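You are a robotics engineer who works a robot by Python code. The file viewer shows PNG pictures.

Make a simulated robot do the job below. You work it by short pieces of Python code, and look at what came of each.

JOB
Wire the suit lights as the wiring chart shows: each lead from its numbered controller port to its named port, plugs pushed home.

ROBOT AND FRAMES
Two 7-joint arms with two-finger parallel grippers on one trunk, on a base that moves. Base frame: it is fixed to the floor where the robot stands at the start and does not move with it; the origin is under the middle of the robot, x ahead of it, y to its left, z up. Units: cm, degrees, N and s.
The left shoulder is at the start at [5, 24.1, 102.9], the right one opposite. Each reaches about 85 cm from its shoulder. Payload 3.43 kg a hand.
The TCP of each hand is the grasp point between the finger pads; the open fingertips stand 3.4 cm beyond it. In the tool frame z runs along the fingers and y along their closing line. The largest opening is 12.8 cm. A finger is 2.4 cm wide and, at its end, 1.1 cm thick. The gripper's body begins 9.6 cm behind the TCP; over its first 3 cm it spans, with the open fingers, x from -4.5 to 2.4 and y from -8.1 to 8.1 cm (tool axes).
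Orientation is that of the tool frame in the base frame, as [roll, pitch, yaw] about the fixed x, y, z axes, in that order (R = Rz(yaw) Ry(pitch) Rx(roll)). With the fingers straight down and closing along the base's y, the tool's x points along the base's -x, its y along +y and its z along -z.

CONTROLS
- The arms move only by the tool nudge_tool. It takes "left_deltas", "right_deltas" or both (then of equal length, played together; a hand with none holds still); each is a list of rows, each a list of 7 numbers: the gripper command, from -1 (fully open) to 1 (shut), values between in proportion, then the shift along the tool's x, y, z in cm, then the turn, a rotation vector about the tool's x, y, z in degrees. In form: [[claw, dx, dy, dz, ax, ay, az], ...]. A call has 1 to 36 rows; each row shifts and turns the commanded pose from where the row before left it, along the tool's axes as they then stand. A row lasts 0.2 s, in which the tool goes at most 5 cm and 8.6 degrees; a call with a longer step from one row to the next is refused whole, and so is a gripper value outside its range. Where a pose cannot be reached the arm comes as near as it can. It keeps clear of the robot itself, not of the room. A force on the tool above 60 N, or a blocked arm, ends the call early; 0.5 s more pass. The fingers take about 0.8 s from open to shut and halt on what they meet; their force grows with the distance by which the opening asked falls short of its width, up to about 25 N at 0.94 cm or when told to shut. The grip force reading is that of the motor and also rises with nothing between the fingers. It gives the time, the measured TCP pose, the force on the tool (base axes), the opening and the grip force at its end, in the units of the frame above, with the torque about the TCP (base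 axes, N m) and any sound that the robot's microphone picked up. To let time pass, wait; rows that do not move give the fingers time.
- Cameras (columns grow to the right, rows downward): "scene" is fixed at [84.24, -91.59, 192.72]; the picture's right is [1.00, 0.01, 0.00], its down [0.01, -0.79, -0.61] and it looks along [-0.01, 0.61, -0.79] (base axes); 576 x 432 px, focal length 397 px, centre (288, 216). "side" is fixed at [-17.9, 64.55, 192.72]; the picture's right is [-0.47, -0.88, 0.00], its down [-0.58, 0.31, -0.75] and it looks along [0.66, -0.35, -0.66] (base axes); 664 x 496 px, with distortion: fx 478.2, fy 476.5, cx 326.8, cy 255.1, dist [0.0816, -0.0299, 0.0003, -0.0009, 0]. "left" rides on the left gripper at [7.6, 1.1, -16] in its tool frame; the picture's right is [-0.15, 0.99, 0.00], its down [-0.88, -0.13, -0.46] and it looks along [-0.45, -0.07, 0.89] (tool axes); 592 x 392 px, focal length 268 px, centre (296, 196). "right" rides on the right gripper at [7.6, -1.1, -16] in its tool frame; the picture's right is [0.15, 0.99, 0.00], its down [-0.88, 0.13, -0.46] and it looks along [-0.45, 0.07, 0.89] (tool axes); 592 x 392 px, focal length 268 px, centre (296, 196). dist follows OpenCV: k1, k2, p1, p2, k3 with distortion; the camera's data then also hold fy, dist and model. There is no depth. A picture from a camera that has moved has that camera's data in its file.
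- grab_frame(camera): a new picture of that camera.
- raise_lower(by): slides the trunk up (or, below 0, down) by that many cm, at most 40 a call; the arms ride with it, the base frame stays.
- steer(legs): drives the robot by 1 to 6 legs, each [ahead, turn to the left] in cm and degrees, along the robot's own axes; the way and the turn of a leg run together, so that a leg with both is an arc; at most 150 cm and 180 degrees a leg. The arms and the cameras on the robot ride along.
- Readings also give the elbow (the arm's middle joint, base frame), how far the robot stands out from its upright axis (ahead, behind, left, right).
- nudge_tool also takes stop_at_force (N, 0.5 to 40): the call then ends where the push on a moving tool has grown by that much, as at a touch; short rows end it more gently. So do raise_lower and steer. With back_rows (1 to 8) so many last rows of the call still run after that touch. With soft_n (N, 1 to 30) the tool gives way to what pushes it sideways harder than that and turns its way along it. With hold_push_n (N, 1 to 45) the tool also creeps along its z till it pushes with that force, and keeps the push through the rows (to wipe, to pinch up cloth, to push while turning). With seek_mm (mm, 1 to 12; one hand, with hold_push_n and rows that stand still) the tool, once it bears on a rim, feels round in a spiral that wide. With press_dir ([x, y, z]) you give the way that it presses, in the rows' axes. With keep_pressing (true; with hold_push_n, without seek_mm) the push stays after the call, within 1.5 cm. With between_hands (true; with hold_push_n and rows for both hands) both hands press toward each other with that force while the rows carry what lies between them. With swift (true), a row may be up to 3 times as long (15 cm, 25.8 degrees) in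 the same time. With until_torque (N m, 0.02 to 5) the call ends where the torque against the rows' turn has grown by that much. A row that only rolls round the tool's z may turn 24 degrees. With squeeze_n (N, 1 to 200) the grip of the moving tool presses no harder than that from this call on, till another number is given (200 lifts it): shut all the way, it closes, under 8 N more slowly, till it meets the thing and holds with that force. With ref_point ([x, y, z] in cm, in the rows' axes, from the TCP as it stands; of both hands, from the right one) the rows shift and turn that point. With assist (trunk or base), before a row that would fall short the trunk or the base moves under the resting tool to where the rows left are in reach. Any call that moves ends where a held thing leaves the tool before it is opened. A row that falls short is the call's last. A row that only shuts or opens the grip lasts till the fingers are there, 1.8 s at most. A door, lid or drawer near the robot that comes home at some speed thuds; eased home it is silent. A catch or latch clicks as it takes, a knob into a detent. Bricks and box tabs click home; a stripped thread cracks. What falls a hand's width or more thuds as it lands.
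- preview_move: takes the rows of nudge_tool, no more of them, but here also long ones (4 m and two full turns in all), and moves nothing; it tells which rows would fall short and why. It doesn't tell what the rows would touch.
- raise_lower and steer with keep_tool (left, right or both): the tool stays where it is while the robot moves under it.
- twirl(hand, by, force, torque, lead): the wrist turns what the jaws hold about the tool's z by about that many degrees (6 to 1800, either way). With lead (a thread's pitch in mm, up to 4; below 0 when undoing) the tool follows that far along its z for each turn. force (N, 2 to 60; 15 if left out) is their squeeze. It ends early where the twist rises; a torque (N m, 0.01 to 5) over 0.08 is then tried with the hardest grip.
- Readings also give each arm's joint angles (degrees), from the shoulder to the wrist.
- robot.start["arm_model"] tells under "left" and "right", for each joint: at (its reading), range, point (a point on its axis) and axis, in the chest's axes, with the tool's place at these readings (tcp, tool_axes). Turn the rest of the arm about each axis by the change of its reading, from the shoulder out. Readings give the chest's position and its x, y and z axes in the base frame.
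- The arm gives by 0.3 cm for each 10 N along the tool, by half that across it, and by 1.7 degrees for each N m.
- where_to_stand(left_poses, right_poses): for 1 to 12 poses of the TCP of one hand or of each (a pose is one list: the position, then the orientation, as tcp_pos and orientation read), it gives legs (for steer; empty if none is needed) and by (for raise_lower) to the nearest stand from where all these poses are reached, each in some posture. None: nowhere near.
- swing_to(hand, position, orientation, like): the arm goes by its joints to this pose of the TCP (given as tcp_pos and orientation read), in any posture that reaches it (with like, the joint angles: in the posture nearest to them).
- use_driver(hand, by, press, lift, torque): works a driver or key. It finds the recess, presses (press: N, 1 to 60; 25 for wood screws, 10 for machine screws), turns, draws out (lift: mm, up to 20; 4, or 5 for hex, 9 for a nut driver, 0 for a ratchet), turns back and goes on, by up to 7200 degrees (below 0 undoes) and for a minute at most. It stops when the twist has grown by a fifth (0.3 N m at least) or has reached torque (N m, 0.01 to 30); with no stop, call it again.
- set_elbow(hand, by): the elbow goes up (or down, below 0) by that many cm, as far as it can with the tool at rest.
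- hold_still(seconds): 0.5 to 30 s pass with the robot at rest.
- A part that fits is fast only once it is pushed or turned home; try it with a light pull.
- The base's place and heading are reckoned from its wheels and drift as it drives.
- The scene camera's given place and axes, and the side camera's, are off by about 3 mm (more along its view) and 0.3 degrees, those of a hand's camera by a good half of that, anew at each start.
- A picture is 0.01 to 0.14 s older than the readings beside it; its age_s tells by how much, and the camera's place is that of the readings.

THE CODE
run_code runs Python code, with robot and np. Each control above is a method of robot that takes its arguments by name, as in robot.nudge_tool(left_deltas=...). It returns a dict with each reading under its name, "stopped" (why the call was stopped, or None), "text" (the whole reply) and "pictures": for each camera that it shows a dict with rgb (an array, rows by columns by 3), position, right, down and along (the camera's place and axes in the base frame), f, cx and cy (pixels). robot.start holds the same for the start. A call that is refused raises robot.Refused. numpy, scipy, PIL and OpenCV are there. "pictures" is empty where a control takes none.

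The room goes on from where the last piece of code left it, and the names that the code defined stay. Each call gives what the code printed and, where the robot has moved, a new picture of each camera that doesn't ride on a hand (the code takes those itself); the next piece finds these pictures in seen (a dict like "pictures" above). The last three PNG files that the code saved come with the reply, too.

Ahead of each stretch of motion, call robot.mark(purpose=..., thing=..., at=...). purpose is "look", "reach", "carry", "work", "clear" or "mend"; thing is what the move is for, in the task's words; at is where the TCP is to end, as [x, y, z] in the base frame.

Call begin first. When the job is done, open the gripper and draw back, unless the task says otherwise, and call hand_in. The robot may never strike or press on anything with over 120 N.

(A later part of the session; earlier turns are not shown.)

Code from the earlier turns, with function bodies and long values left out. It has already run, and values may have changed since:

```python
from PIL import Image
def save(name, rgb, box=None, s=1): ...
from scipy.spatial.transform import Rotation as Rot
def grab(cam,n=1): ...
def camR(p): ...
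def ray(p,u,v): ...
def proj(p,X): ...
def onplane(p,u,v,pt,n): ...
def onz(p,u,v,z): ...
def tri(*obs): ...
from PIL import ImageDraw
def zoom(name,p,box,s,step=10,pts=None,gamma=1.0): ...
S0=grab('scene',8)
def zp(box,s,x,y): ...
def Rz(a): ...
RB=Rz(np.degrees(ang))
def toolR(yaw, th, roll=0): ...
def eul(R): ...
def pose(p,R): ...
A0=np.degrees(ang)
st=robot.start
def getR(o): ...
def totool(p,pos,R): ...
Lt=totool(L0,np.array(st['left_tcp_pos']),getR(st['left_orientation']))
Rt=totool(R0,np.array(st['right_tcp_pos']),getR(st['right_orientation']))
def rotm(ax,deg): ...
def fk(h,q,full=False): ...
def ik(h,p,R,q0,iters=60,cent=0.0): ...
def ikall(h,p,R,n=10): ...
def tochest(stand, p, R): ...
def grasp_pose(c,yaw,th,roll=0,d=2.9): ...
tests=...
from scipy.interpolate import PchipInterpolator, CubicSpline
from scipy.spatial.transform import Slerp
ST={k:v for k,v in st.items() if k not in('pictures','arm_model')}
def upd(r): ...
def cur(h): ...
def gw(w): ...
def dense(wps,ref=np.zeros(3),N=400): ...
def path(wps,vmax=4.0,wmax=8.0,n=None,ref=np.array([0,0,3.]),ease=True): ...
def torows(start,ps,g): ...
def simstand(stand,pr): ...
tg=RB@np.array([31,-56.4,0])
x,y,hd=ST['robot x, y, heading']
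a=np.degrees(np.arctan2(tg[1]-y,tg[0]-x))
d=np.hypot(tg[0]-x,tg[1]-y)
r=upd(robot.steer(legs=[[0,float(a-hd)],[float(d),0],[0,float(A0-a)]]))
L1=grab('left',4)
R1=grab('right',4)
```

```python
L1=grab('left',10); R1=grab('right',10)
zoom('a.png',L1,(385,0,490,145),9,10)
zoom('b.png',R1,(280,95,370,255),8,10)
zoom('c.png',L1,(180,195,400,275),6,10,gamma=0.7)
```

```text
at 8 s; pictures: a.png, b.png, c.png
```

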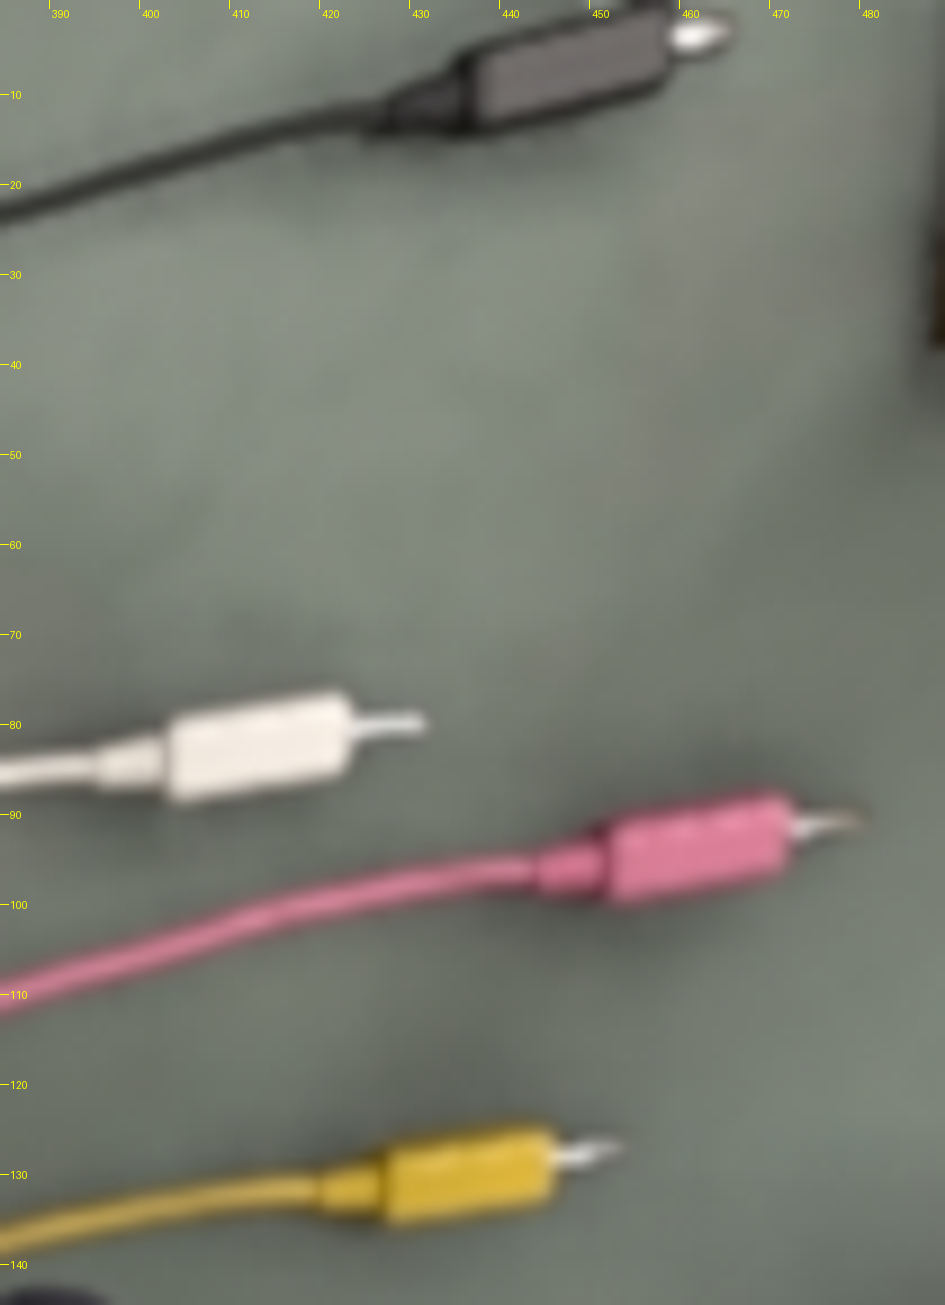

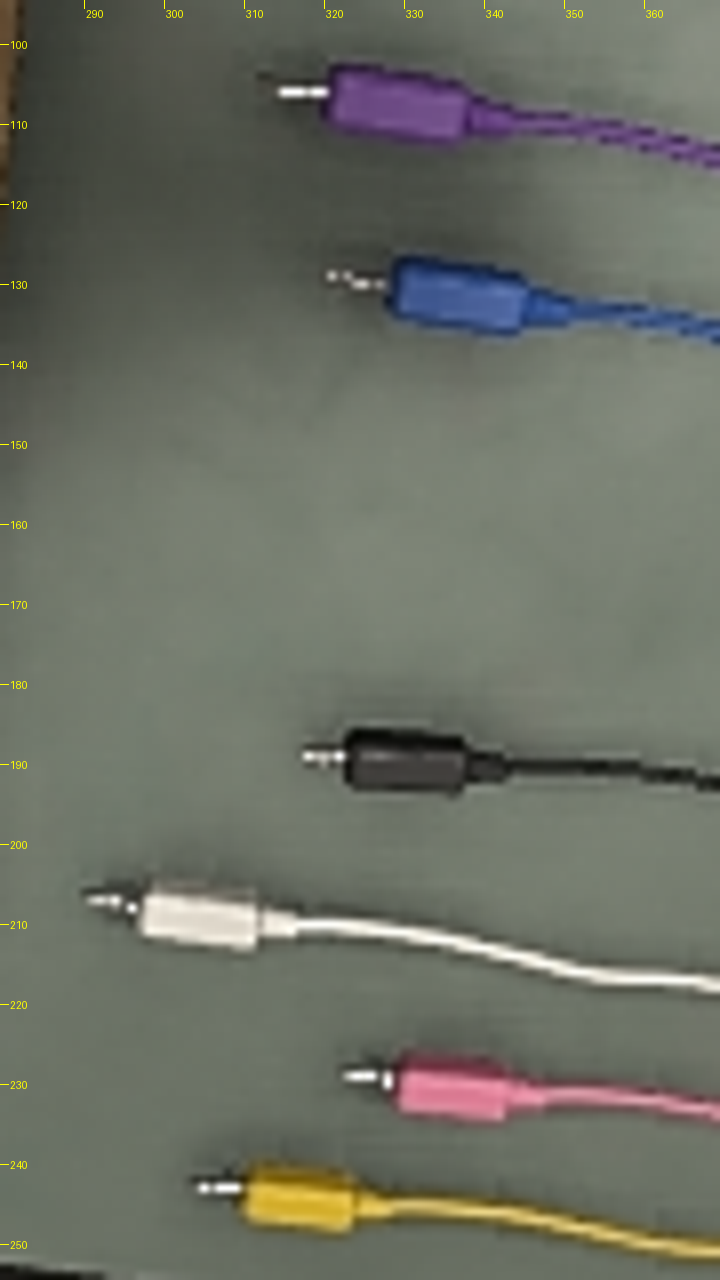

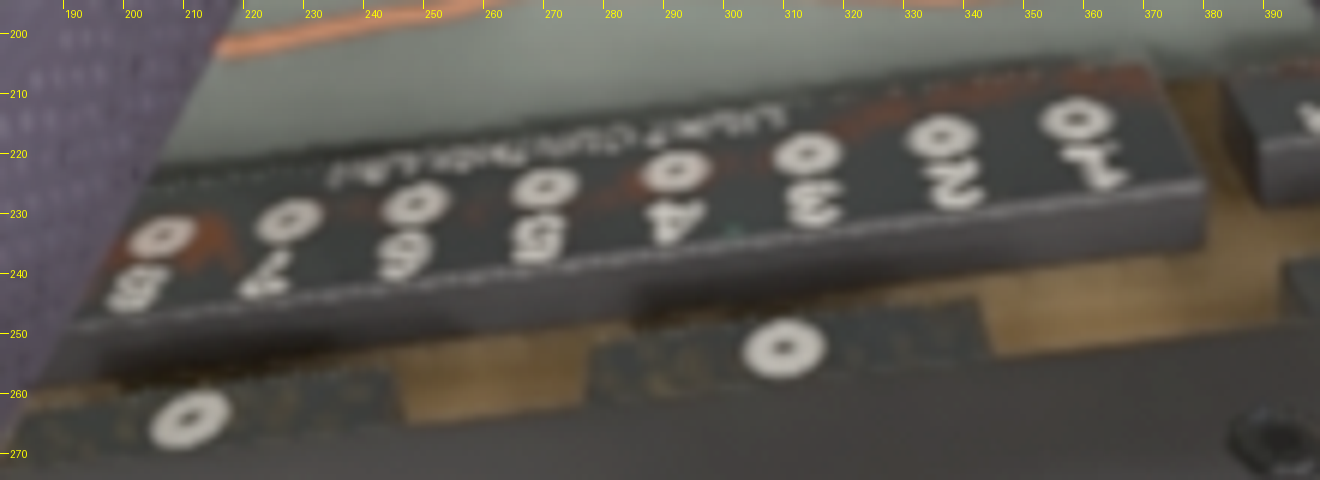

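```python
B=lambda X: RB.T@np.array(X,float)
W=lambda x: RB@np.array(x,float)
zoom('a.png',L1,(0,0,150,220),6,10)
zoom('b.png',R1,(535,195,592,310),10,10)
bl=(385,0);br=(280,95)
for nm,(x,y) in {'wh rear a':(170,717),'wh rear b':(170,800),'wh front a':(350,692),'wh front b':(350,775)}.items():
    print(nm,B(onz(L1,*zp(bl,9,x,y),81.5)))
print('pin',B(onz(L1,*zp(bl,9,427,722),80.9)),'relief',B(onz(L1,*zp(bl,9,96,768),80.9)))
for nm,(x,y) in {'pu front a':(331,64),'pu front b':(328,132),'pu rear a':(470,78),'pu rear b':(466,146),'pu pin':(274,91),'relief':(514,122)}.items():
    print(nm,B(onz(R1,*zp(br,8,x,y),81.2)))
bc=(180,195)
for nm,(x,y) in {'c1':(1077,119),'c2':(942,136),'c3':(808,153),'c4':(676,171),'c5':(545,187),'c6':(416,203),'c7':(289,220),'c8':(162,236),'chest':(785,348),'belt':(190,420),'ringl':(744,352),'ringr':(825,344)}.items():
    print(nm,B(onplane(L1,*zp(bc,6,x,y),W([96,0,0]),RB[:,0])))
def cent(p,u,v,r,score,th):
    u0,v0=int(round(u)),int(round(v)); sub=p['rgb'][max(v0-r,0):v0+r+1,max(u0-r,0):u0+r+1].astype(float)
    w=np.clip(score(sub)-th,0,None); yy,xx=np.mgrid[0:sub.shape[0],0:sub.shape[1]]
    return (w*xx).sum()/w.sum()+max(u0-r,0),(w*yy).sum()/w.sum()+max(v0-r,0)
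dark=lambda s:-s.mean(2)
hl=[cent(L1,u,v,4,dark,-130) for u,v in [(260.5,86.5),(276,84),(291.5,81.3),(307.7,78.4)]]
hr=[cent(R1,u,v,3,dark,-80) for u,v in [(460.7,218.5),(471.5,219.8),(483,221),(494,222.3)]]
hs=[cent(S0,u,v,2,dark,-120) for u,v in [(304.5,273),(302.3,267.3),(300,261.5),(298,256)]]
for a,b,c in zip(hl,hr,hs):
    X,e=tri((L1,*a),(R1,*b)); print(B(X),e,B(onz(S0,*c,X[2])))
```

```text
wh rear a [ 78.32 -35.52  81.5 ]
wh rear b [ 79.49 -35.5   81.5 ]
wh front a [ 78.41 -32.9   81.5 ]
wh front b [ 79.57 -32.84  81.5 ]
pin [ 79.09 -31.47  80.9 ] relief [ 78.94 -36.4   80.9 ]
pu front a [ 59.12 -84.8   81.2 ]
pu front b [ 60.34 -84.64  81.2 ]
pu rear a [ 59.03 -82.17  81.2 ]
pu rear b [ 60.25 -82.    81.2 ]
pu pin [ 59.74 -85.78  81.2 ]
relief [ 59.7  -81.18  81.2 ]
c1 [ 96.   -43.22  85.4 ]
c2 [ 96.   -46.65  85.32]
c3 [ 96.   -50.11  85.25]
c4 [ 96.   -53.56  85.24]
c5 [ 96.   -57.04  85.14]
c6 [ 96.   -60.52  85.05]
c7 [ 96.   -63.99  85.02]
c8 [ 96.   -67.52  84.94]
chest [ 96.   -51.08  92.89]
belt [ 96.   -64.47  92.72]
ringl [ 96.   -51.97  92.85]
ringr [ 96.   -50.21  92.93]
[ 76.36 -54.82  80.19] [0.09, 0.09] [ 76.14 -53.69  80.19]
[ 76.37 -52.6   80.16] [0.09, 0.09] [ 76.12 -51.46  80.16]
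[ 76.38 -50.39  80.16] [0.11, 0.11] [ 76.15 -49.15  80.16]
[ 76.39 -48.17  80.18] [0.12, 0.12] [ 76.12 -47.01  80.18]
at 8 s; pictures: a.png, b.png
```

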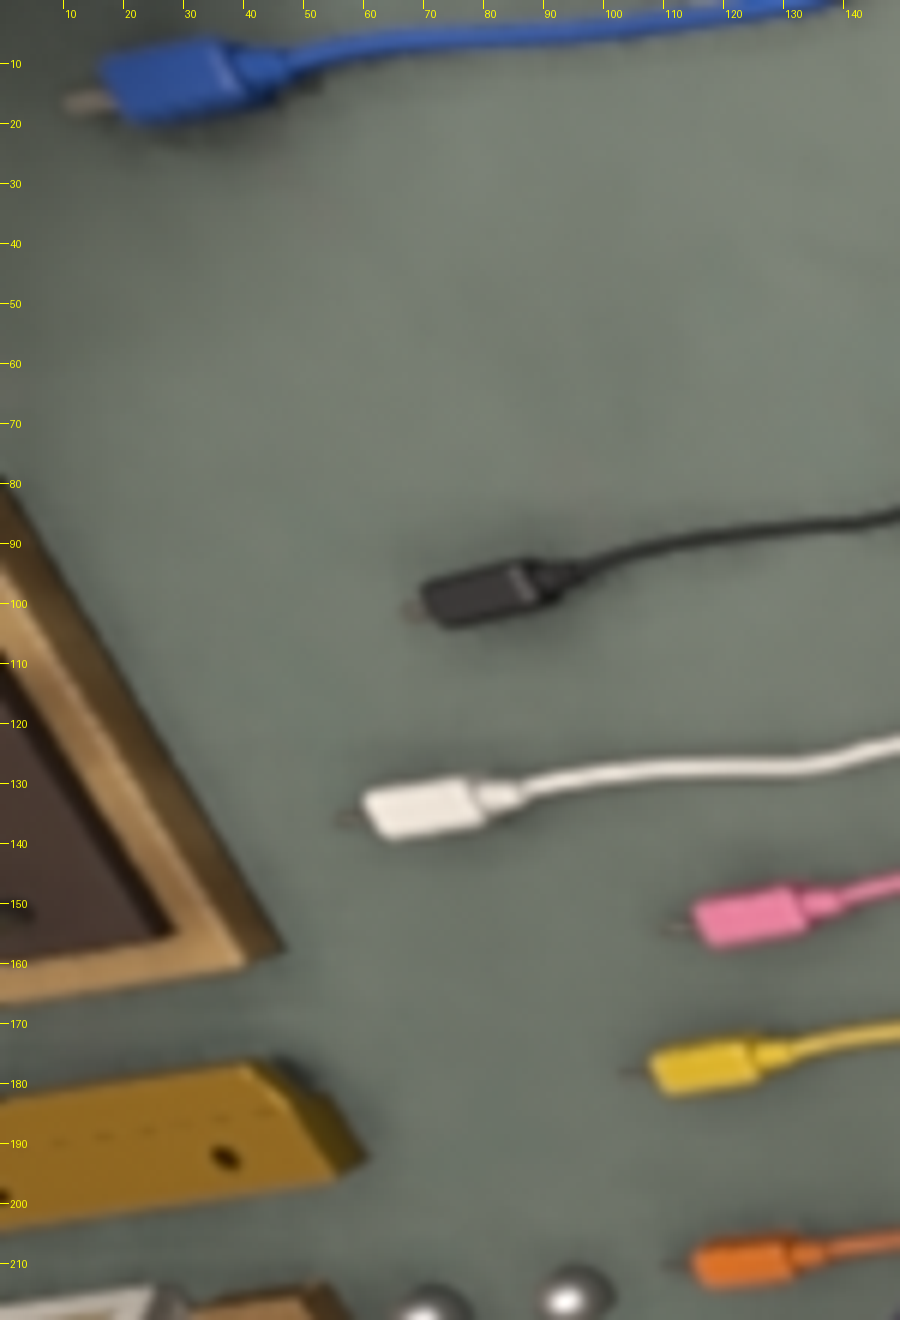

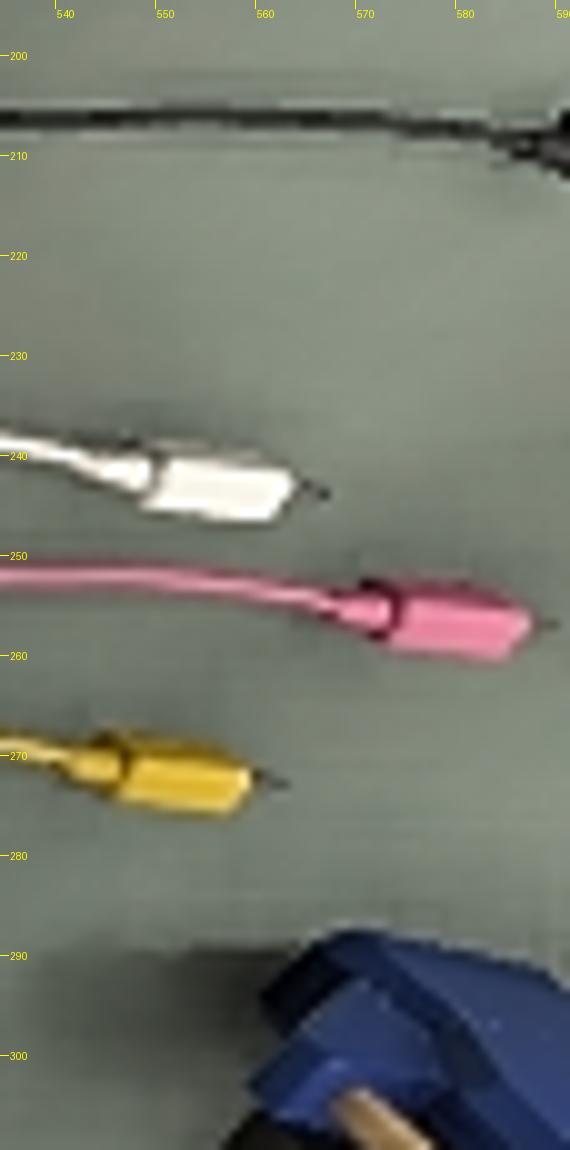

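```python
np.set_printoptions(precision=3,suppress=True,linewidth=150)
for h,p,p0 in (('left',L1,Lt),('right',R1,Rt)):
    q=totool(p,*cur(h))
    for k in ('position','right','down','along'): print(h,k,q[k],p0[k])
    print(p['position'],p['right'],p['f'])
pts=[[sx*1.2,sy*6.4,3.4] for sx in(1,-1) for sy in (1,-1)]+[[sx*1.2,sy*6.4,0] for sx in(1,-1) for sy in (1,-1)]+[[1.2,sy*7.5,3.4] for sy in (1,-1)]
def nomcam(h):
    q=dict(Lt if h=='left' else Rt); q['position']=np.array([7.6,1.1 if h=='left' else -1.1,-16]); return q
ims=[]
for h,p in (('left',L1),('right',R1)):
    uv=proj(nomcam(h),pts)
    for box in ((170,130,240,220),(360,130,430,220)):
        ims.append(np.array(zoom(None,p,box,7,10,pts=uv,gamma=0.7)))
Image.fromarray(np.vstack([np.hstack(ims[:2]),np.hstack(ims[2:])])).save('a.png')
```

```text
left position [  7.618   1.06  -15.968] [  7.468   1.115 -16.052]
left right [-0.148  0.989  0.001] [-0.15   0.989 -0.001]
left down [-0.881 -0.132 -0.454] [-0.88  -0.134 -0.456]
left along [-0.449 -0.069  0.891] [-0.451 -0.067  0.89 ]
[ 85.34 -24.1  120.5 ] [-0.152  0.988  0.   ] 267.8
right position [  7.709  -1.322 -15.93 ] [  7.69   -1.296 -15.976]
right right [0.147 0.989 0.   ] [0.147 0.989 0.001]
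right down [-0.88   0.13  -0.456] [-0.881  0.131 -0.455]
right along [-0.451  0.066  0.89 ] [-0.45   0.066  0.891]
[ 78.81 -68.19 123.26] [-0.431  0.902 -0.   ] 267.8
at 8 s; pictures: a.png
```

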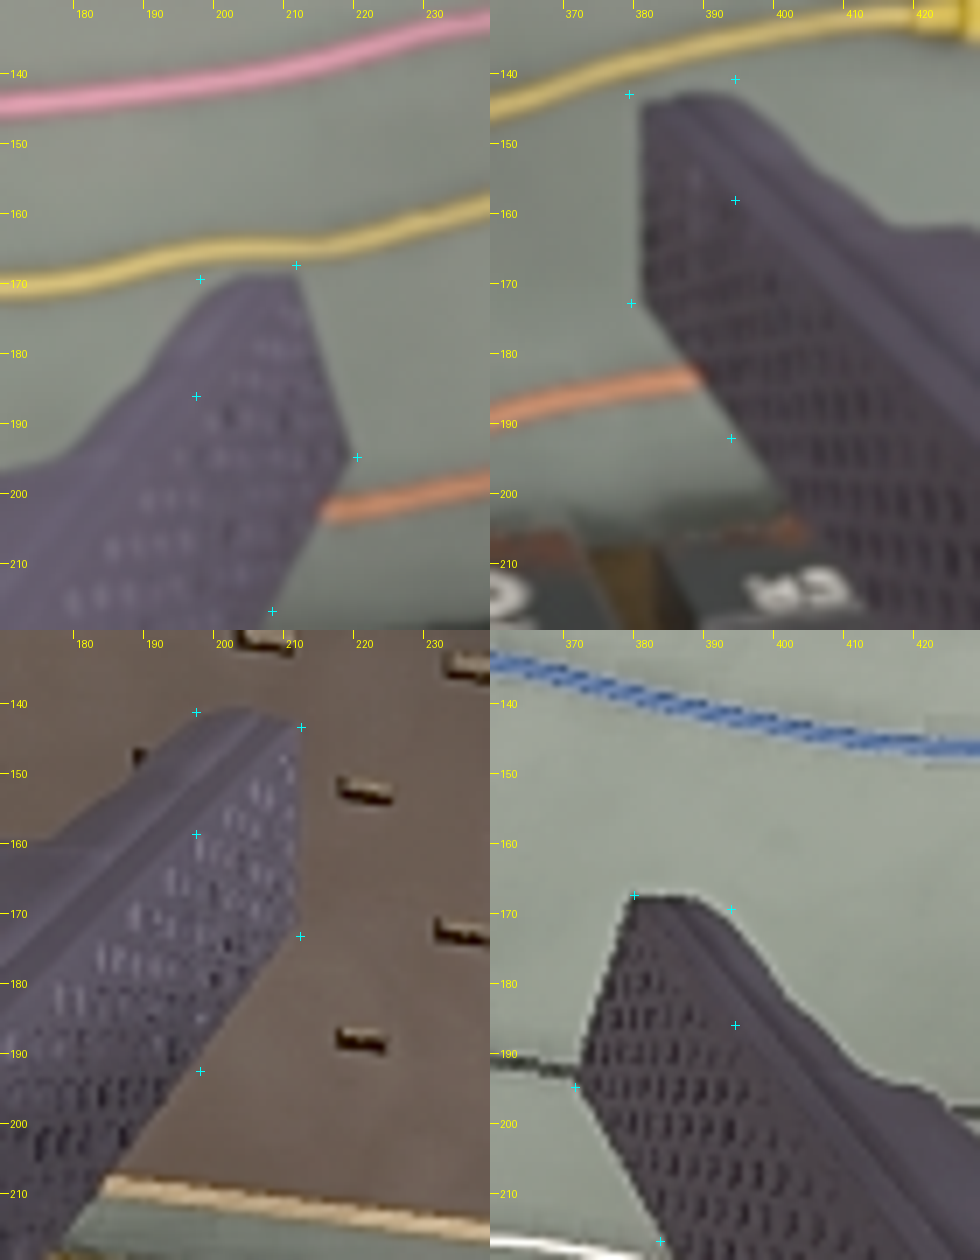

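```python
np.set_printoptions(precision=2,suppress=True,linewidth=150)
RB0=RB.copy()
c5w=RB0@np.array([96.1,-57.1,0]); A1=17.4; RB=Rz(A1); TB=c5w-RB@np.array([96,-56.5,0])
B=lambda X: (np.array(X,float)-TB)@RB
W=lambda x: np.array(x,float)@RB.T+TB
MOUNT={}
for h,(a,b) in (('left',(Lt,totool(L1,*cur('left')))),('right',(Rt,totool(R1,*cur('right'))))):
    M=(camR(a)+camR(b))/2; U,_,V=np.linalg.svd(M); MOUNT[h]=dict(given=(a['position']+b['position'])/2,R=U@V,pos=np.array([7.6,1.1 if h=='left' else -1.1,-16]),dc=(0.45,0.5) if h=='left' else (-0.1,-0.9))
def hand(h,n=4):
    p=grab(h,n); m=MOUNT[h]; tp,tR=cur(h)
    R2=camR(p).T@m['R']; p2=np.array(p['position'])-R2@m['given']
    R=Rot.from_matrix([tR,R2]).mean().as_matrix(); pos=(tp+p2)/2
    q=dict(p); q['position']=pos+R@m['pos']; C=m['R']@R.T
    q['right'],q['down'],q['along']=C; q['cx']=296+m['dc'][0]; q['cy']=196+m['dc'][1]; q['tool']=(pos,R); q['h']=h
    return q
def boxpts(lo,hi,st=1.0):
    out=[]
    for ax in range(3):
        o=[i for i in range(3) if i!=ax]
        for a in (lo[o[0]],hi[o[0]]):
            for b in (lo[o[1]],hi[o[1]]):
                for t in np.linspace(lo[ax],hi[ax],int((hi[ax]-lo[ax])/st)+2):
                    x=np.zeros(3);x[ax]=t;x[o[0]]=a;x[o[1]]=b; out.append(x)
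    return np.array(out)
def grippts(h,w,st=1.0):
    cy=1.2 if h=='left' else -1.2; P=[boxpts([-2.5,-6.6,-11.4],[2.5,6.6,-9.6],st),boxpts([-3,-6.8,-16],[3,6.8,-11.4],st),boxpts([-4.5,-4.5,-16],[-3,4.5,-9.6],st),boxpts([6.3,cy-2.3,-20],[10.8,cy+2.3,-15.3],st),boxpts([-4,-4,-28],[4,4,-16],st)]
    F=[]
    for s in (1,-1):
        for (t,z0,z1) in ((1.1,-0.3,3.4),(1.9,-9.6,-0.3)):
            y=sorted([s*w/2,s*(w/2+t)]); F.append(boxpts([-1.2,y[0],z0],[1.2,y[1],z1],st/2))
    return np.vstack(P),np.vstack(F)
def overlay(name,p,box,s,X,gamma=0.8,col=(0,255,255)):
    im=zoom(None,p,box,s,20,gamma=gamma); d=ImageDraw.Draw(im)
    for u,v in proj(p,X):
        x=(u-box[0]+0.5)*s;y=(v-box[1]+0.5)*s; d.point([(x,y),(x+1,y),(x,y+1)],fill=col)
    if name: im.save(name)
    return im
L1=hand('left',8); R1=hand('right',8); S1=grab('scene',6); D1=grab('side',6)
def onface(p,u,v,uu=96): return B(onplane(p,u,v,W([uu,0,0]),RB[:,0]))
for nm,(x,y) in {'c1':(1077,119),'c3':(808,153),'c5':(545,187),'c8':(162,236),'chest':(785,348),'belt':(190,420),'ctl top':(1200,186),'ctl bot':(1140,55),'trig top':(1262,145),'trig bot':(1222,72),'chest bl':(978,297),'chest br':(585,345),'belt bl':(385,367)}.items():
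    print(nm,onface(L1,*zp(bc,6,x,y)))
print('board plane',tri((L1,*zp(bc,6,1203,245)),(L1,*zp(bc,6,1203,245.01)))[1] if 0 else '')
for uu in (98,98.5,99): print(uu,onface(L1,*zp(bc,6,1203,245),uu))
for nm,(x,y) in {'or fr':(695,1245),'or fr2':(712,1287),'or re':(778,1240),'or re2':(795,1280)}.items(): print(nm,B(onz(L1,x/6-.5,y/6-.5,81.1)))
g,f=grippts('left',12.8,0.4); p,R=cur('left')
off=RB0@np.array([-0.25,1.0,0])
overlay('a.png',S1,(280,120,370,250),8,np.vstack([g,f])@R.T+p+off)
g,f=grippts('right',12.8,0.4); p,R=cur('right')
overlay('b.png',S1,(250,280,350,420),8,np.vstack([g,f])@R.T+p+RB0@np.array([0.1,1.0,0]))
```

```text
c1 [ 96.   -42.55  84.86]
c3 [ 96.   -49.53  84.82]
c5 [ 96.   -56.52  84.82]
c8 [ 96.   -67.    84.79]
chest [ 96.   -50.51  92.59]
belt [ 96.   -63.95  92.58]
ctl top [ 96.   -40.4   88.49]
ctl bot [ 96.   -40.25  82.05]
trig top [ 96.   -38.53  87.11]
trig bot [ 96.   -38.45  83.49]
chest bl [ 96.   -46.15  91.64]
chest br [ 96.   -55.01  91.63]
belt bl [ 96.   -59.65  91.54]
board plane 
98 [ 98.   -40.25  88.13]
98.5 [ 98.5  -40.07  87.47]
99 [ 99.   -39.9   86.81]
or fr [ 90.73 -82.39  81.1 ]
or fr2 [ 92.09 -82.54  81.1 ]
or re [ 90.93 -80.02  81.1 ]
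or re2 [ 92.23 -80.11  81.1 ]
at 8 s; pictures: a.png, b.png
```

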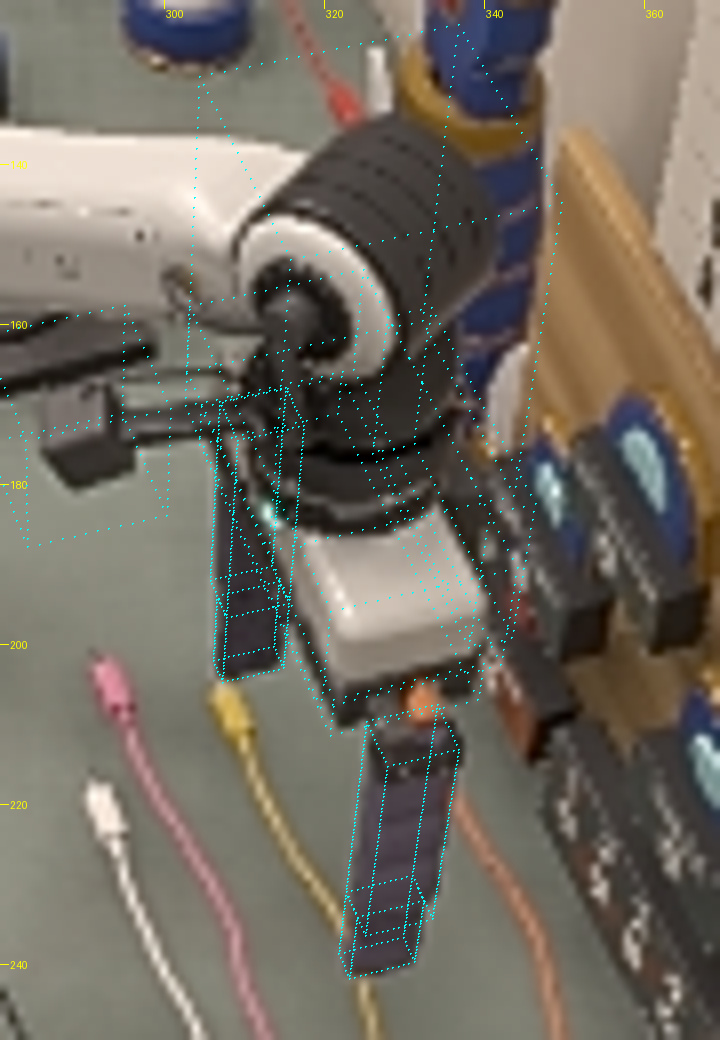

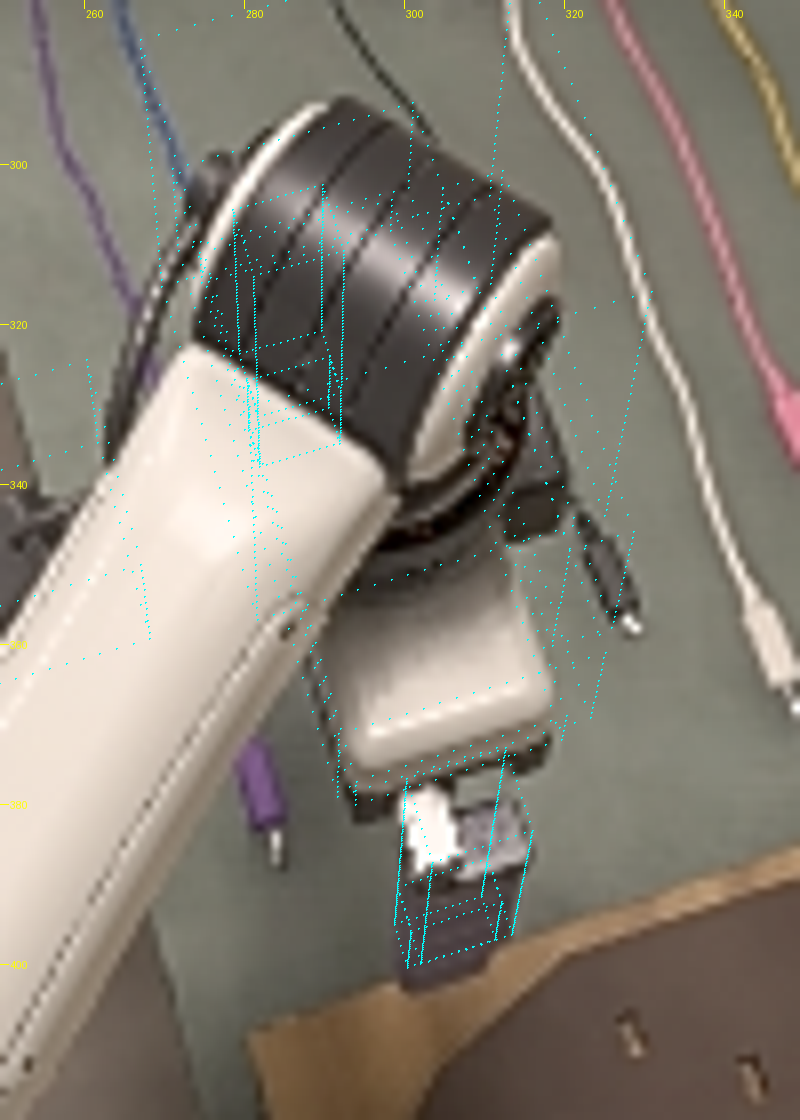

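```python
PORT={f'c{i}':np.array([96,-56.5+3.5*(5-i),84.82]) for i in range(1,10)}
PORT.update(chest=np.array([96,-50.5,92.6]),belt=np.array([96,-64.0,92.6]),Lcuff=np.array([96,-34.8,92.7]),Rcuff=np.array([96,-78.2,92.7]),Lsh=np.array([96,-41.3,100.6]),Rsh=np.array([96,-71.6,100.6]),visor=np.array([96,-56.5,102.6]),trig=np.array([96,-34,84.6]),batt=np.array([96,-79.1,84.6]))
ZT=79.9
OBS={'board':([98.2,-85,80],[104,-28.3,141]),'ctl':([96,-72.8,82],[99,-40.2,88.5]),'battop':([96,-83.5,83],[99,-74.7,91]),'gaunt':([95,-20,80],[108,-5,116]),'palm':([89,-24.5,80],[94,-11,95]),'tray':([57.5,-23,80],[75,1,85]),'blades':([70,-21.5,80],[74,-9,93]),'post':([81.5,-1,80],[84.5,2,103.5]),'leather':([57,-115,80],[82,-90,83]),'easel':([88,-135,80],[110,-97,112]),'wall':([110.5,-200,0],[130,200,250])}
for k in ('chest','belt','Lcuff','Rcuff','Lsh','Rsh','visor','trig'): OBS[k]=(PORT[k]+[0,-4.5,-1.4],PORT[k]+[3,4.5,2.7])
def grippts(h,w,st=1.0):
    cy=1.2 if h=='left' else -1.2; P=[boxpts([-2.5,-6.6,-14.2],[2.5,6.6,-9.6],st),boxpts([-4.5,-2.5,-15],[-2.5,2.5,-9.6],st),boxpts([7,cy-1.7,-19.3],[10,cy+1.7,-15.7],st),boxpts([-3.6,-3.6,-27],[3.6,3.6,-14],st)]
    F=[]
    for s in (1,-1):
        for (t,z0,z1) in ((1.1,-0.3,3.4),(1.9,-9.6,-0.3)):
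            y=sorted([s*w/2,s*(w/2+t)]); F.append(boxpts([-1.2,y[0],z0],[1.2,y[1],z1],st/2))
    return np.vstack(P),np.vstack(F)
_G={}
def clear(h,poses,w,skip=()):
    key=(h,round(w,1))
    if key not in _G: _G[key]=np.vstack(grippts(h,w))
    best=(99,None,None); zmin=999
    for i,(p,R) in enumerate(poses):
        X=B(_G[key]@R.T+p); zmin=min(zmin,X[:,2].min())
        for k,(lo,hi) in OBS.items():
            if k in skip: continue
            d=np.maximum(np.array(lo)-X,X-np.array(hi)); dd=(np.linalg.norm(np.maximum(d,0),axis=1)+np.minimum(d.max(1),0)).min()
            if dd<best[0]: best=(round(float(dd),2),k,i)
    return best,round(float(zmin),2)
TH=40; CORN=np.array([1.2,0,3.4])
def cpose(c,yaw,th=TH,roll=0):   # pose that puts the fingers' lowest corner at board-frame point c
    R=RB@toolR(yaw,th,roll); return W(c)-R@CORN,R
def gpose(sh,yaw,z,back=2.15,th=TH,roll=0,dyaw=0):
    a=np.array([np.cos(np.radians(yaw)),np.sin(np.radians(yaw))]); c=np.array(sh[:2])-back*a
    return cpose([c[0],c[1],z],yaw+dyaw,th,roll)
for roll,dy in [(0,0),(0,15),(7,7),(9,9),(10,5),(12,0),(-7,7)]:
    g=gpose([91.4,-82.5],-88,80.3,roll=roll,dyaw=dy); print(roll,dy,clear('right',[g],2.4),RB.T@g[1][:,2])
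def chestT():
    C=np.array(ST['chest axes']).T; return np.array(ST['chest position']),C
def ikw(h,pr,q0,cent=0.6):
    c,C=chestT(); return ik(h,C.T@(pr[0]-c),C.T@pr[1],q0,80,cent)
def fkw(h,q):
    c,C=chestT(); p,R=fk(h,q); return C@p+c,C@R
for tgt in [cpose([72,-82,100],-60),cpose([75,-82,100],-75),cpose([70,-85,100],-40,30)]:
    q,e,m=ikw('right',tgt,[100,20,-115,100,-85,95,-30]); print(q,e,m)
    q0=np.array(ST['right_joint angles'])
    ps=[fkw('right',q0+(q-q0)*t) for t in np.linspace(0,1,11)]
    print(np.round([B(p) for p,R in ps]).tolist(),clear('right',ps,12.8))
```

```text
0 0 ((-0.9, 'Rcuff', 0), 80.3) [ 0.02 -0.64 -0.77]
0 15 ((0.56, 'Rcuff', 0), 80.3) [ 0.19 -0.61 -0.77]
7 7 ((0.55, 'Rcuff', 0), 80.02) [ 0.19 -0.62 -0.76]
9 9 ((1.22, 'Rcuff', 0), 79.94) [ 0.24 -0.61 -0.76]
10 5 ((1.01, 'Rcuff', 0), 79.9) [ 0.21 -0.62 -0.75]
12 0 ((0.85, 'Rcuff', 0), 79.82) [ 0.18 -0.64 -0.75]
-7 7 ((-0.95, 'belt', 0), 80.02) [ 0.01 -0.65 -0.76]
[ 145.15   30.84 -114.53  114.89  -75.9   106.03  -52.53] 3.502111853336757e-14 8.973479639292691
[[62.0, -88.0, 107.0], [61.0, -93.0, 106.0], [61.0, -95.0, 103.0], [62.0, -95.0, 100.0], [63.0, -93.0, 98.0], [66.0, -88.0, 97.0], [67.0, -84.0, 97.0], [68.0, -80.0, 97.0], [69.0, -78.0, 98.0], [70.0, -78.0, 100.0], [71.0, -81.0, 103.0]] ((7.98, 'leather', 5), 90.98)
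[ 142.29   22.18 -120.94   99.69  -72.52  107.59  -47.75] 1.577848061958401e-14 7.411377790396912
[[62.0, -88.0, 107.0], [61.0, -93.0, 106.0], [61.0, -96.0, 103.0], [63.0, -96.0, 100.0], [65.0, -93.0, 97.0], [67.0, -88.0, 95.0], [69.0, -83.0, 95.0], [70.0, -79.0, 95.0], [72.0, -77.0, 96.0], [73.0, -78.0, 98.0], [75.0, -81.0, 103.0]] ((6.78, 'leather', 5), 89.78)
[ 141.12   52.22 -102.4   122.5   -78.23  106.51  -76.85] 3.819359643297481e-14 8.49085358581948
[[62.0, -88.0, 107.0], [61.0, -93.0, 107.0], [60.0, -96.0, 105.0], [60.0, -96.0, 102.0], [61.0, -95.0, 100.0], [63.0, -93.0, 99.0], [65.0, -90.0, 98.0], [67.0, -87.0, 99.0], [68.0, -85.0, 100.0], [69.0, -84.0, 101.0], [69.0, -85.0, 104.0]] ((9.57, 'leather', 6), 92.57)
at 8 s; pictures: none, as the robot has not moved
```

```python
GRIP={'left':-1.0,'right':-1.0}
def brief(r):
    s=f"t={r.get('time_s')} stopped={r.get('stopped')}"
    for h in ('left','right'):
        p,R=cur(h); c=B(p+R@CORN); Rb=RB.T@R; a=Rb@np.array([-np.cos(np.radians(TH)),0,np.sin(np.radians(TH))])
        s+=f"\n {h[0]}: corner {c} yaw {np.degrees(np.arctan2(a[1],a[0])):.1f} pitch {np.degrees(np.arcsin(a[2])):.1f} F {RB.T@np.array(ST[h+'_contact_force'])} w {ST[h+'_grip_width']} gf {ST[h+'_grasp_force']} q {np.round(ST[h+'_joint angles']).astype(int)}"
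    known=('time_s','left_','right_','trunk','robot x','stands','chest')
    extra=[l for l in r['text'].split('\n') if not l.startswith(known)]
    print(s,'\n chest',B(ST['chest position']),extra)
def plan(L=None,R=None,gl=None,gr=None,vmax=4.0,wmax=8.0,n=None,ease=True,start={}):
    wp={'left':L,'right':R}; gg={'left':gl,'right':gr}; ps={}
    s0={h:start.get(h,cur(h)) for h in wp}
    for h in wp:
        if wp[h]: ps[h]=path([s0[h]]+list(wp[h]),vmax,wmax,n,ease=ease)
    m=max(len(v) for v in ps.values())
    for h in ps:
        if len(ps[h])<m: ps[h]=path([s0[h]]+list(wp[h]),vmax,wmax,m,ease=ease)
    rows={h+'_deltas':torows(s0[h],ps[h],GRIP[h] if gg[h] is None else gg[h]) for h in ps}
    return rows,ps
def check(rows,ps,w=2.6):
    for h in ps: print(h,len(ps[h]),'rows; clear',clear(h,ps[h],w))
    t=robot.preview_move(**rows)['text']; print(t); return t.startswith('every row')
def run(rows,show=True,**kw):
    for h in ('left','right'):
        if h+'_deltas' in rows: GRIP[h]=rows[h+'_deltas'][-1][0]
    r=upd(robot.nudge_tool(**rows,**kw))
    if show: brief(r)
    return r
def mark(purpose,thing,pr): robot.mark(purpose=purpose,thing=thing,at=[round(float(v),1) for v in pr[0]])
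tl=cpose([79,-36,91],50)
rows,ps=plan(L=[tl],gl=gw(2.6))
tr=cpose([75,-82,94],-62)
q,e,m=ikw('right',tr,[100,20,-115,100,-85,95,-30]); q0=np.array(ST['right_joint angles'])
print(q,m,clear('right',[fkw('right',q0+(q-q0)*t) for t in np.linspace(0,1,21)],12.8))
if check(rows,ps,8):
    mark('reach','orange lead, left plug',tl); run(rows)
    mark('reach','orange lead, right plug',tr)
    r=upd(robot.swing_to(hand='right',position=[float(v) for v in tr[0]],orientation=[float(v) for v in eul(tr[1])],like=[float(v) for v in q])); brief(r)
    L2=hand('left'); R2=hand('right')
    zoom('a.png',L2,(0,0,592,300),2.2,20); zoom('b.png',R2,(0,0,592,300),2.2,20)
```

```text
[ 136.11   28.93 -117.76  113.93  -83.07  101.85  -47.38] 13.154226494166437 ((4.61, 'leather', 11), 87.54)
left 10 rows; clear ((10.07, 'blades', 9), 91.0)
every row is in reach
t=10.7 stopped=None
 l: corner [ 79.13 -36.06  91.15] yaw 49.8 pitch -0.2 F [-0.16  0.16 -0.2 ] w 2.57 gf 0.0 q [ 125   27 -110  112  -94  101  -53]
 r: corner [ 60.62 -87.78 103.95] yaw -0.3 pitch -39.9 F [ 0.11  1.01 -0.3 ] w 12.81 gf 0.1 q [  -4  126   40  108  -43  104 -141] 
 chest [ 30.66 -56.62 102.81] ["left joints allow a turn about the tool's z of: [110.0, -220.0]"]
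Traceback (most recent call last):
  File "code16", line 39, in <module>
    r=upd(robot.swing_to(hand='right',position=[float(v) for v in tr[0]],orientation=[float(v) for v in eul(tr[1])],like=[float(v) for v in q])); brief(r)
          ~~~~~~~~~~~~~~^^^^^^^^^^^^^^^^^^^^^^^^^^^^^^^^^^^^^^^^^^^^^^^^^^^^^^^^^^^^^^^^^^^^^^^^^^^^^^^^^^^^^^^^^^^^^^^^^^^^^^^^^^^^^^^^^^^^^^^
Refused: it found no way there; nothing moved
at 11 s; pictures: scene, side
```

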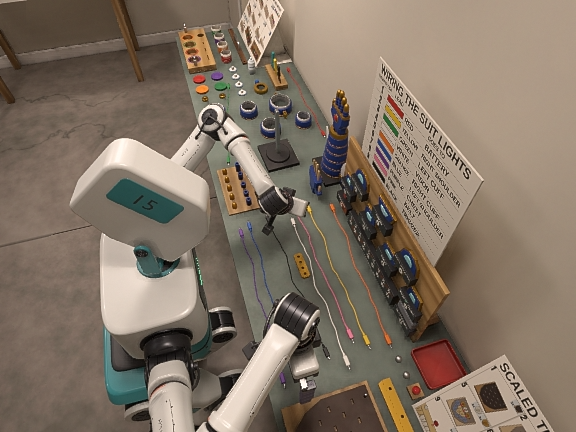

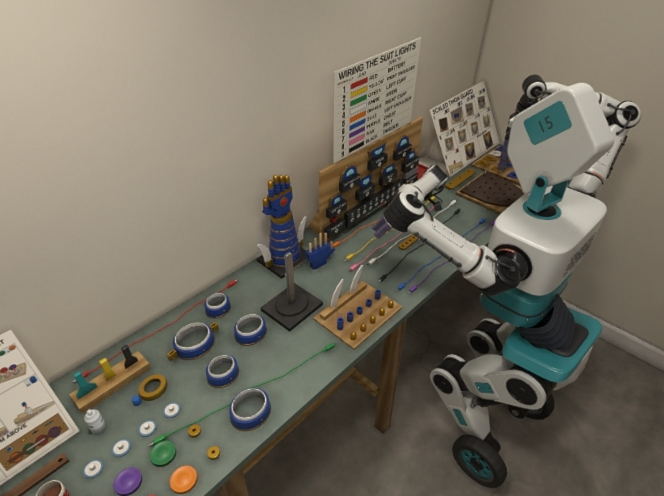

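```python
q0=np.array(ST['right_joint angles'])
cands=[]
for c,y in [([78,-82,92],-50),([80,-82,92],-40),([78,-84,92],-30),([80,-82,90],-55),([82,-82,92],-20),([80,-82,92],0)]:
    tr=cpose(c,y)
    for seed,cent in (([100,20,-115,100,-85,95,-30],0.6),([80,40,-80,100,-110,80,-70],0)):
        q,e,m=ikw('right',tr,seed,cent)
        ps=[fkw('right',q0+(q-q0)*t) for t in np.linspace(0,1,21)]
        Pz=np.array([p for p,R in ps]); d=Pz[-1]-Pz[0]; d/=np.linalg.norm(d); dev=np.linalg.norm((Pz-Pz[0])-np.outer((Pz-Pz[0])@d,d),axis=1).max()
        print(c,y,np.round(q),round(e,2),round(m),'sink',round(Pz[-1,2]-Pz[:,2].min(),1),'dev',round(dev,1),clear('right',ps,12.8))
for via in ([cpose([80,-88,92],0)],[cpose([85,-80,92],-20)],[cpose([80,-75,95],10)]):
    w=via+[cpose([86,-82,87],-80)]
    print(robot.preview_move(right_deltas=torows(cur('right'),w,0))['text'])
```

```text
[78, -82, 92] -50 [ 130.   34. -115.  117.  -94.   99.  -57.] 0.0 16 sink 4.8 dev 12.8 ((2.81, 'leather', 12), 85.79)
[78, -82, 92] -50 [ 111.   38.  -93.  117. -105.  115.  -60.] 0.0 0 sink 5.7 dev 15.5 ((2.69, 'leather', 13), 85.69)
[80, -82, 92] -40 [ 127.   39. -111.  118. -101.   96.  -68.] 0.0 19 sink 4.8 dev 13.7 ((2.55, 'leather', 13), 85.55)
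[80, -82, 92] -40 [ 103.   42.  -84.  118. -113.  114.  -73.] 0.0 1 sink 5.7 dev 16.7 ((2.57, 'leather', 14), 85.57)
[78, -84, 92] -30 [ 124.   51. -105.  128. -105.   96.  -79.] 0.0 16 sink 4.0 dev 13.8 ((3.38, 'leather', 13), 86.38)
[78, -84, 92] -30 [ 103.   52.  -81.  128. -112.  109.  -83.] 0.0 6 sink 4.4 dev 15.6 ((3.68, 'leather', 14), 86.68)
[80, -82, 90] -55 [ 127.   30. -117.  111.  -95.   98.  -54.] 0.0 17 sink 5.0 dev 13.3 ((1.15, 'leather', 12), 84.01)
[80, -82, 90] -55 [ 107.   35.  -94.  111. -108.  115.  -58.] 0.0 0 sink 5.7 dev 16.4 ((0.98, 'leather', 13), 83.98)
[82, -82, 92] -20 [ 119.   51. -101.  122. -109.   90.  -91.] 0.0 22 sink 4.0 dev 14.7 ((3.04, 'leather', 14), 86.04)
[82, -82, 92] -20 [ 102.   51.  -81.  122. -115.  100.  -95.] 0.0 15 sink 4.3 dev 16.1 ((3.23, 'leather', 14), 86.23)
[80, -82, 92] 0 [ 110.   65.  -89.  129. -108.   82. -115.] 0.0 15 sink 2.2 dev 14.2 ((4.98, 'leather', 14), 87.98)
[80, -82, 92] 0 [  99.   64.  -77.  129. -109.   87. -117.] 0.0 15 sink 2.2 dev 14.4 ((5.19, 'leather', 14), 88.19)
right hand would fall short: row 2 (row 2: joint 1, 2 at its end (1 is at the shoulder); short by 3.3 cm and 23.0 degrees; another posture of the arm reaches the last pose; with assist the robot looks for a place from which the rows are in reach)
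right hand would fall short: row 2 (row 2: joint 1, 2 at its end (1 is at the shoulder); short by 3.1 cm and 34.0 degrees; another posture of the arm reaches the last pose; with assist the robot looks for a place from which the rows are in reach)
right hand would fall short: row 2 (row 2: joint 1, 2 at its end (1 is at the shoulder); short by 4.9 cm and 37.0 degrees; another posture of the arm reaches the last pose; with assist the robot looks for a place from which the rows are in reach)
at 11 s; pictures: scene, side
```

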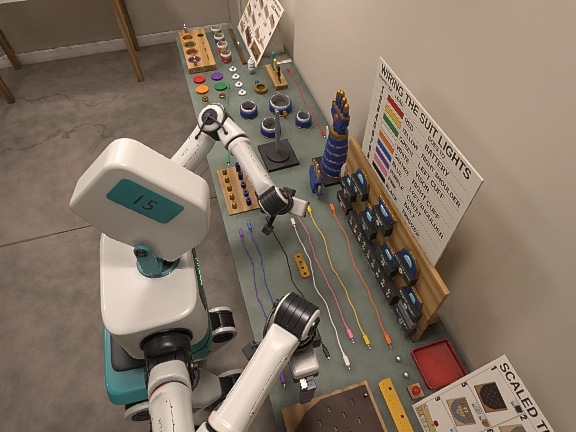

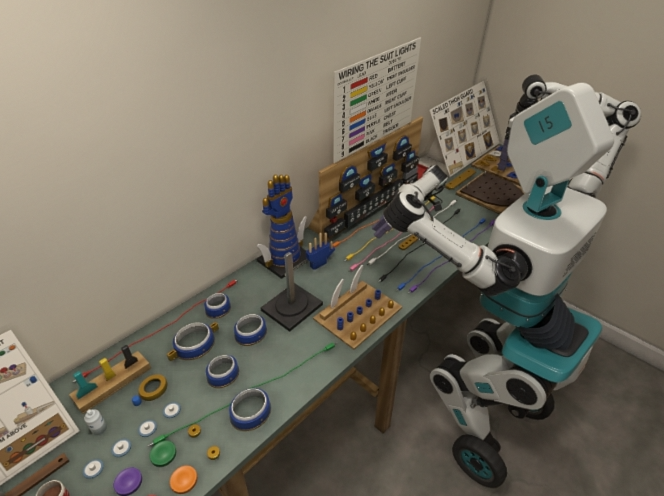

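```python
tr=cpose([81,-82,96],-20)
q,e,m=ikw('right',tr,[100,20,-115,100,-85,95,-30])
ps=[fkw('right',q0+(q-q0)*t) for t in np.linspace(0,1,21)]
print(q,m,clear('right',ps,12.8),tr[0][2]-min(p[2] for p,R in ps))
mark('reach','orange lead, right plug',tr)
r=upd(robot.swing_to(hand='right',position=[float(v) for v in tr[0]],orientation=[float(v) for v in eul(tr[1])],like=[float(v) for v in q])); brief(r)
L2=hand('left'); R2=hand('right')
def rot180(name,p,s=2.2,gamma=0.8):
    im=Image.fromarray((255*(p['rgb'][:300]/255.)**gamma).astype(np.uint8)).rotate(180); im.resize((int(592*s),int(300*s)),Image.BICUBIC).save(name)
rot180('a.png',L2); rot180('b.png',R2)
```

```text
[ 124.51   50.77  -99.81  120.73 -102.75   92.22  -93.42] 22.77653804565101 ((5.53, 'leather', 13), 88.53) 5.159536458472132
t=15.3 stopped=None
 l: corner [ 79.15 -36.04  91.11] yaw 49.7 pitch -0.3 F [-0.22 -0.04  0.5 ] w 2.57 gf 0.0 q [ 126   26 -111  112  -93  100  -53]
 r: corner [ 80.98 -81.91  96.02] yaw -19.9 pitch 0.2 F [ 0.48 -0.47 -0.1 ] w 12.81 gf 0.1 q [ 122   51  -97  121 -104   94  -94] 
 chest [ 30.66 -56.63 102.85] []
at 15 s; pictures: scene, side, a.png, b.png
```

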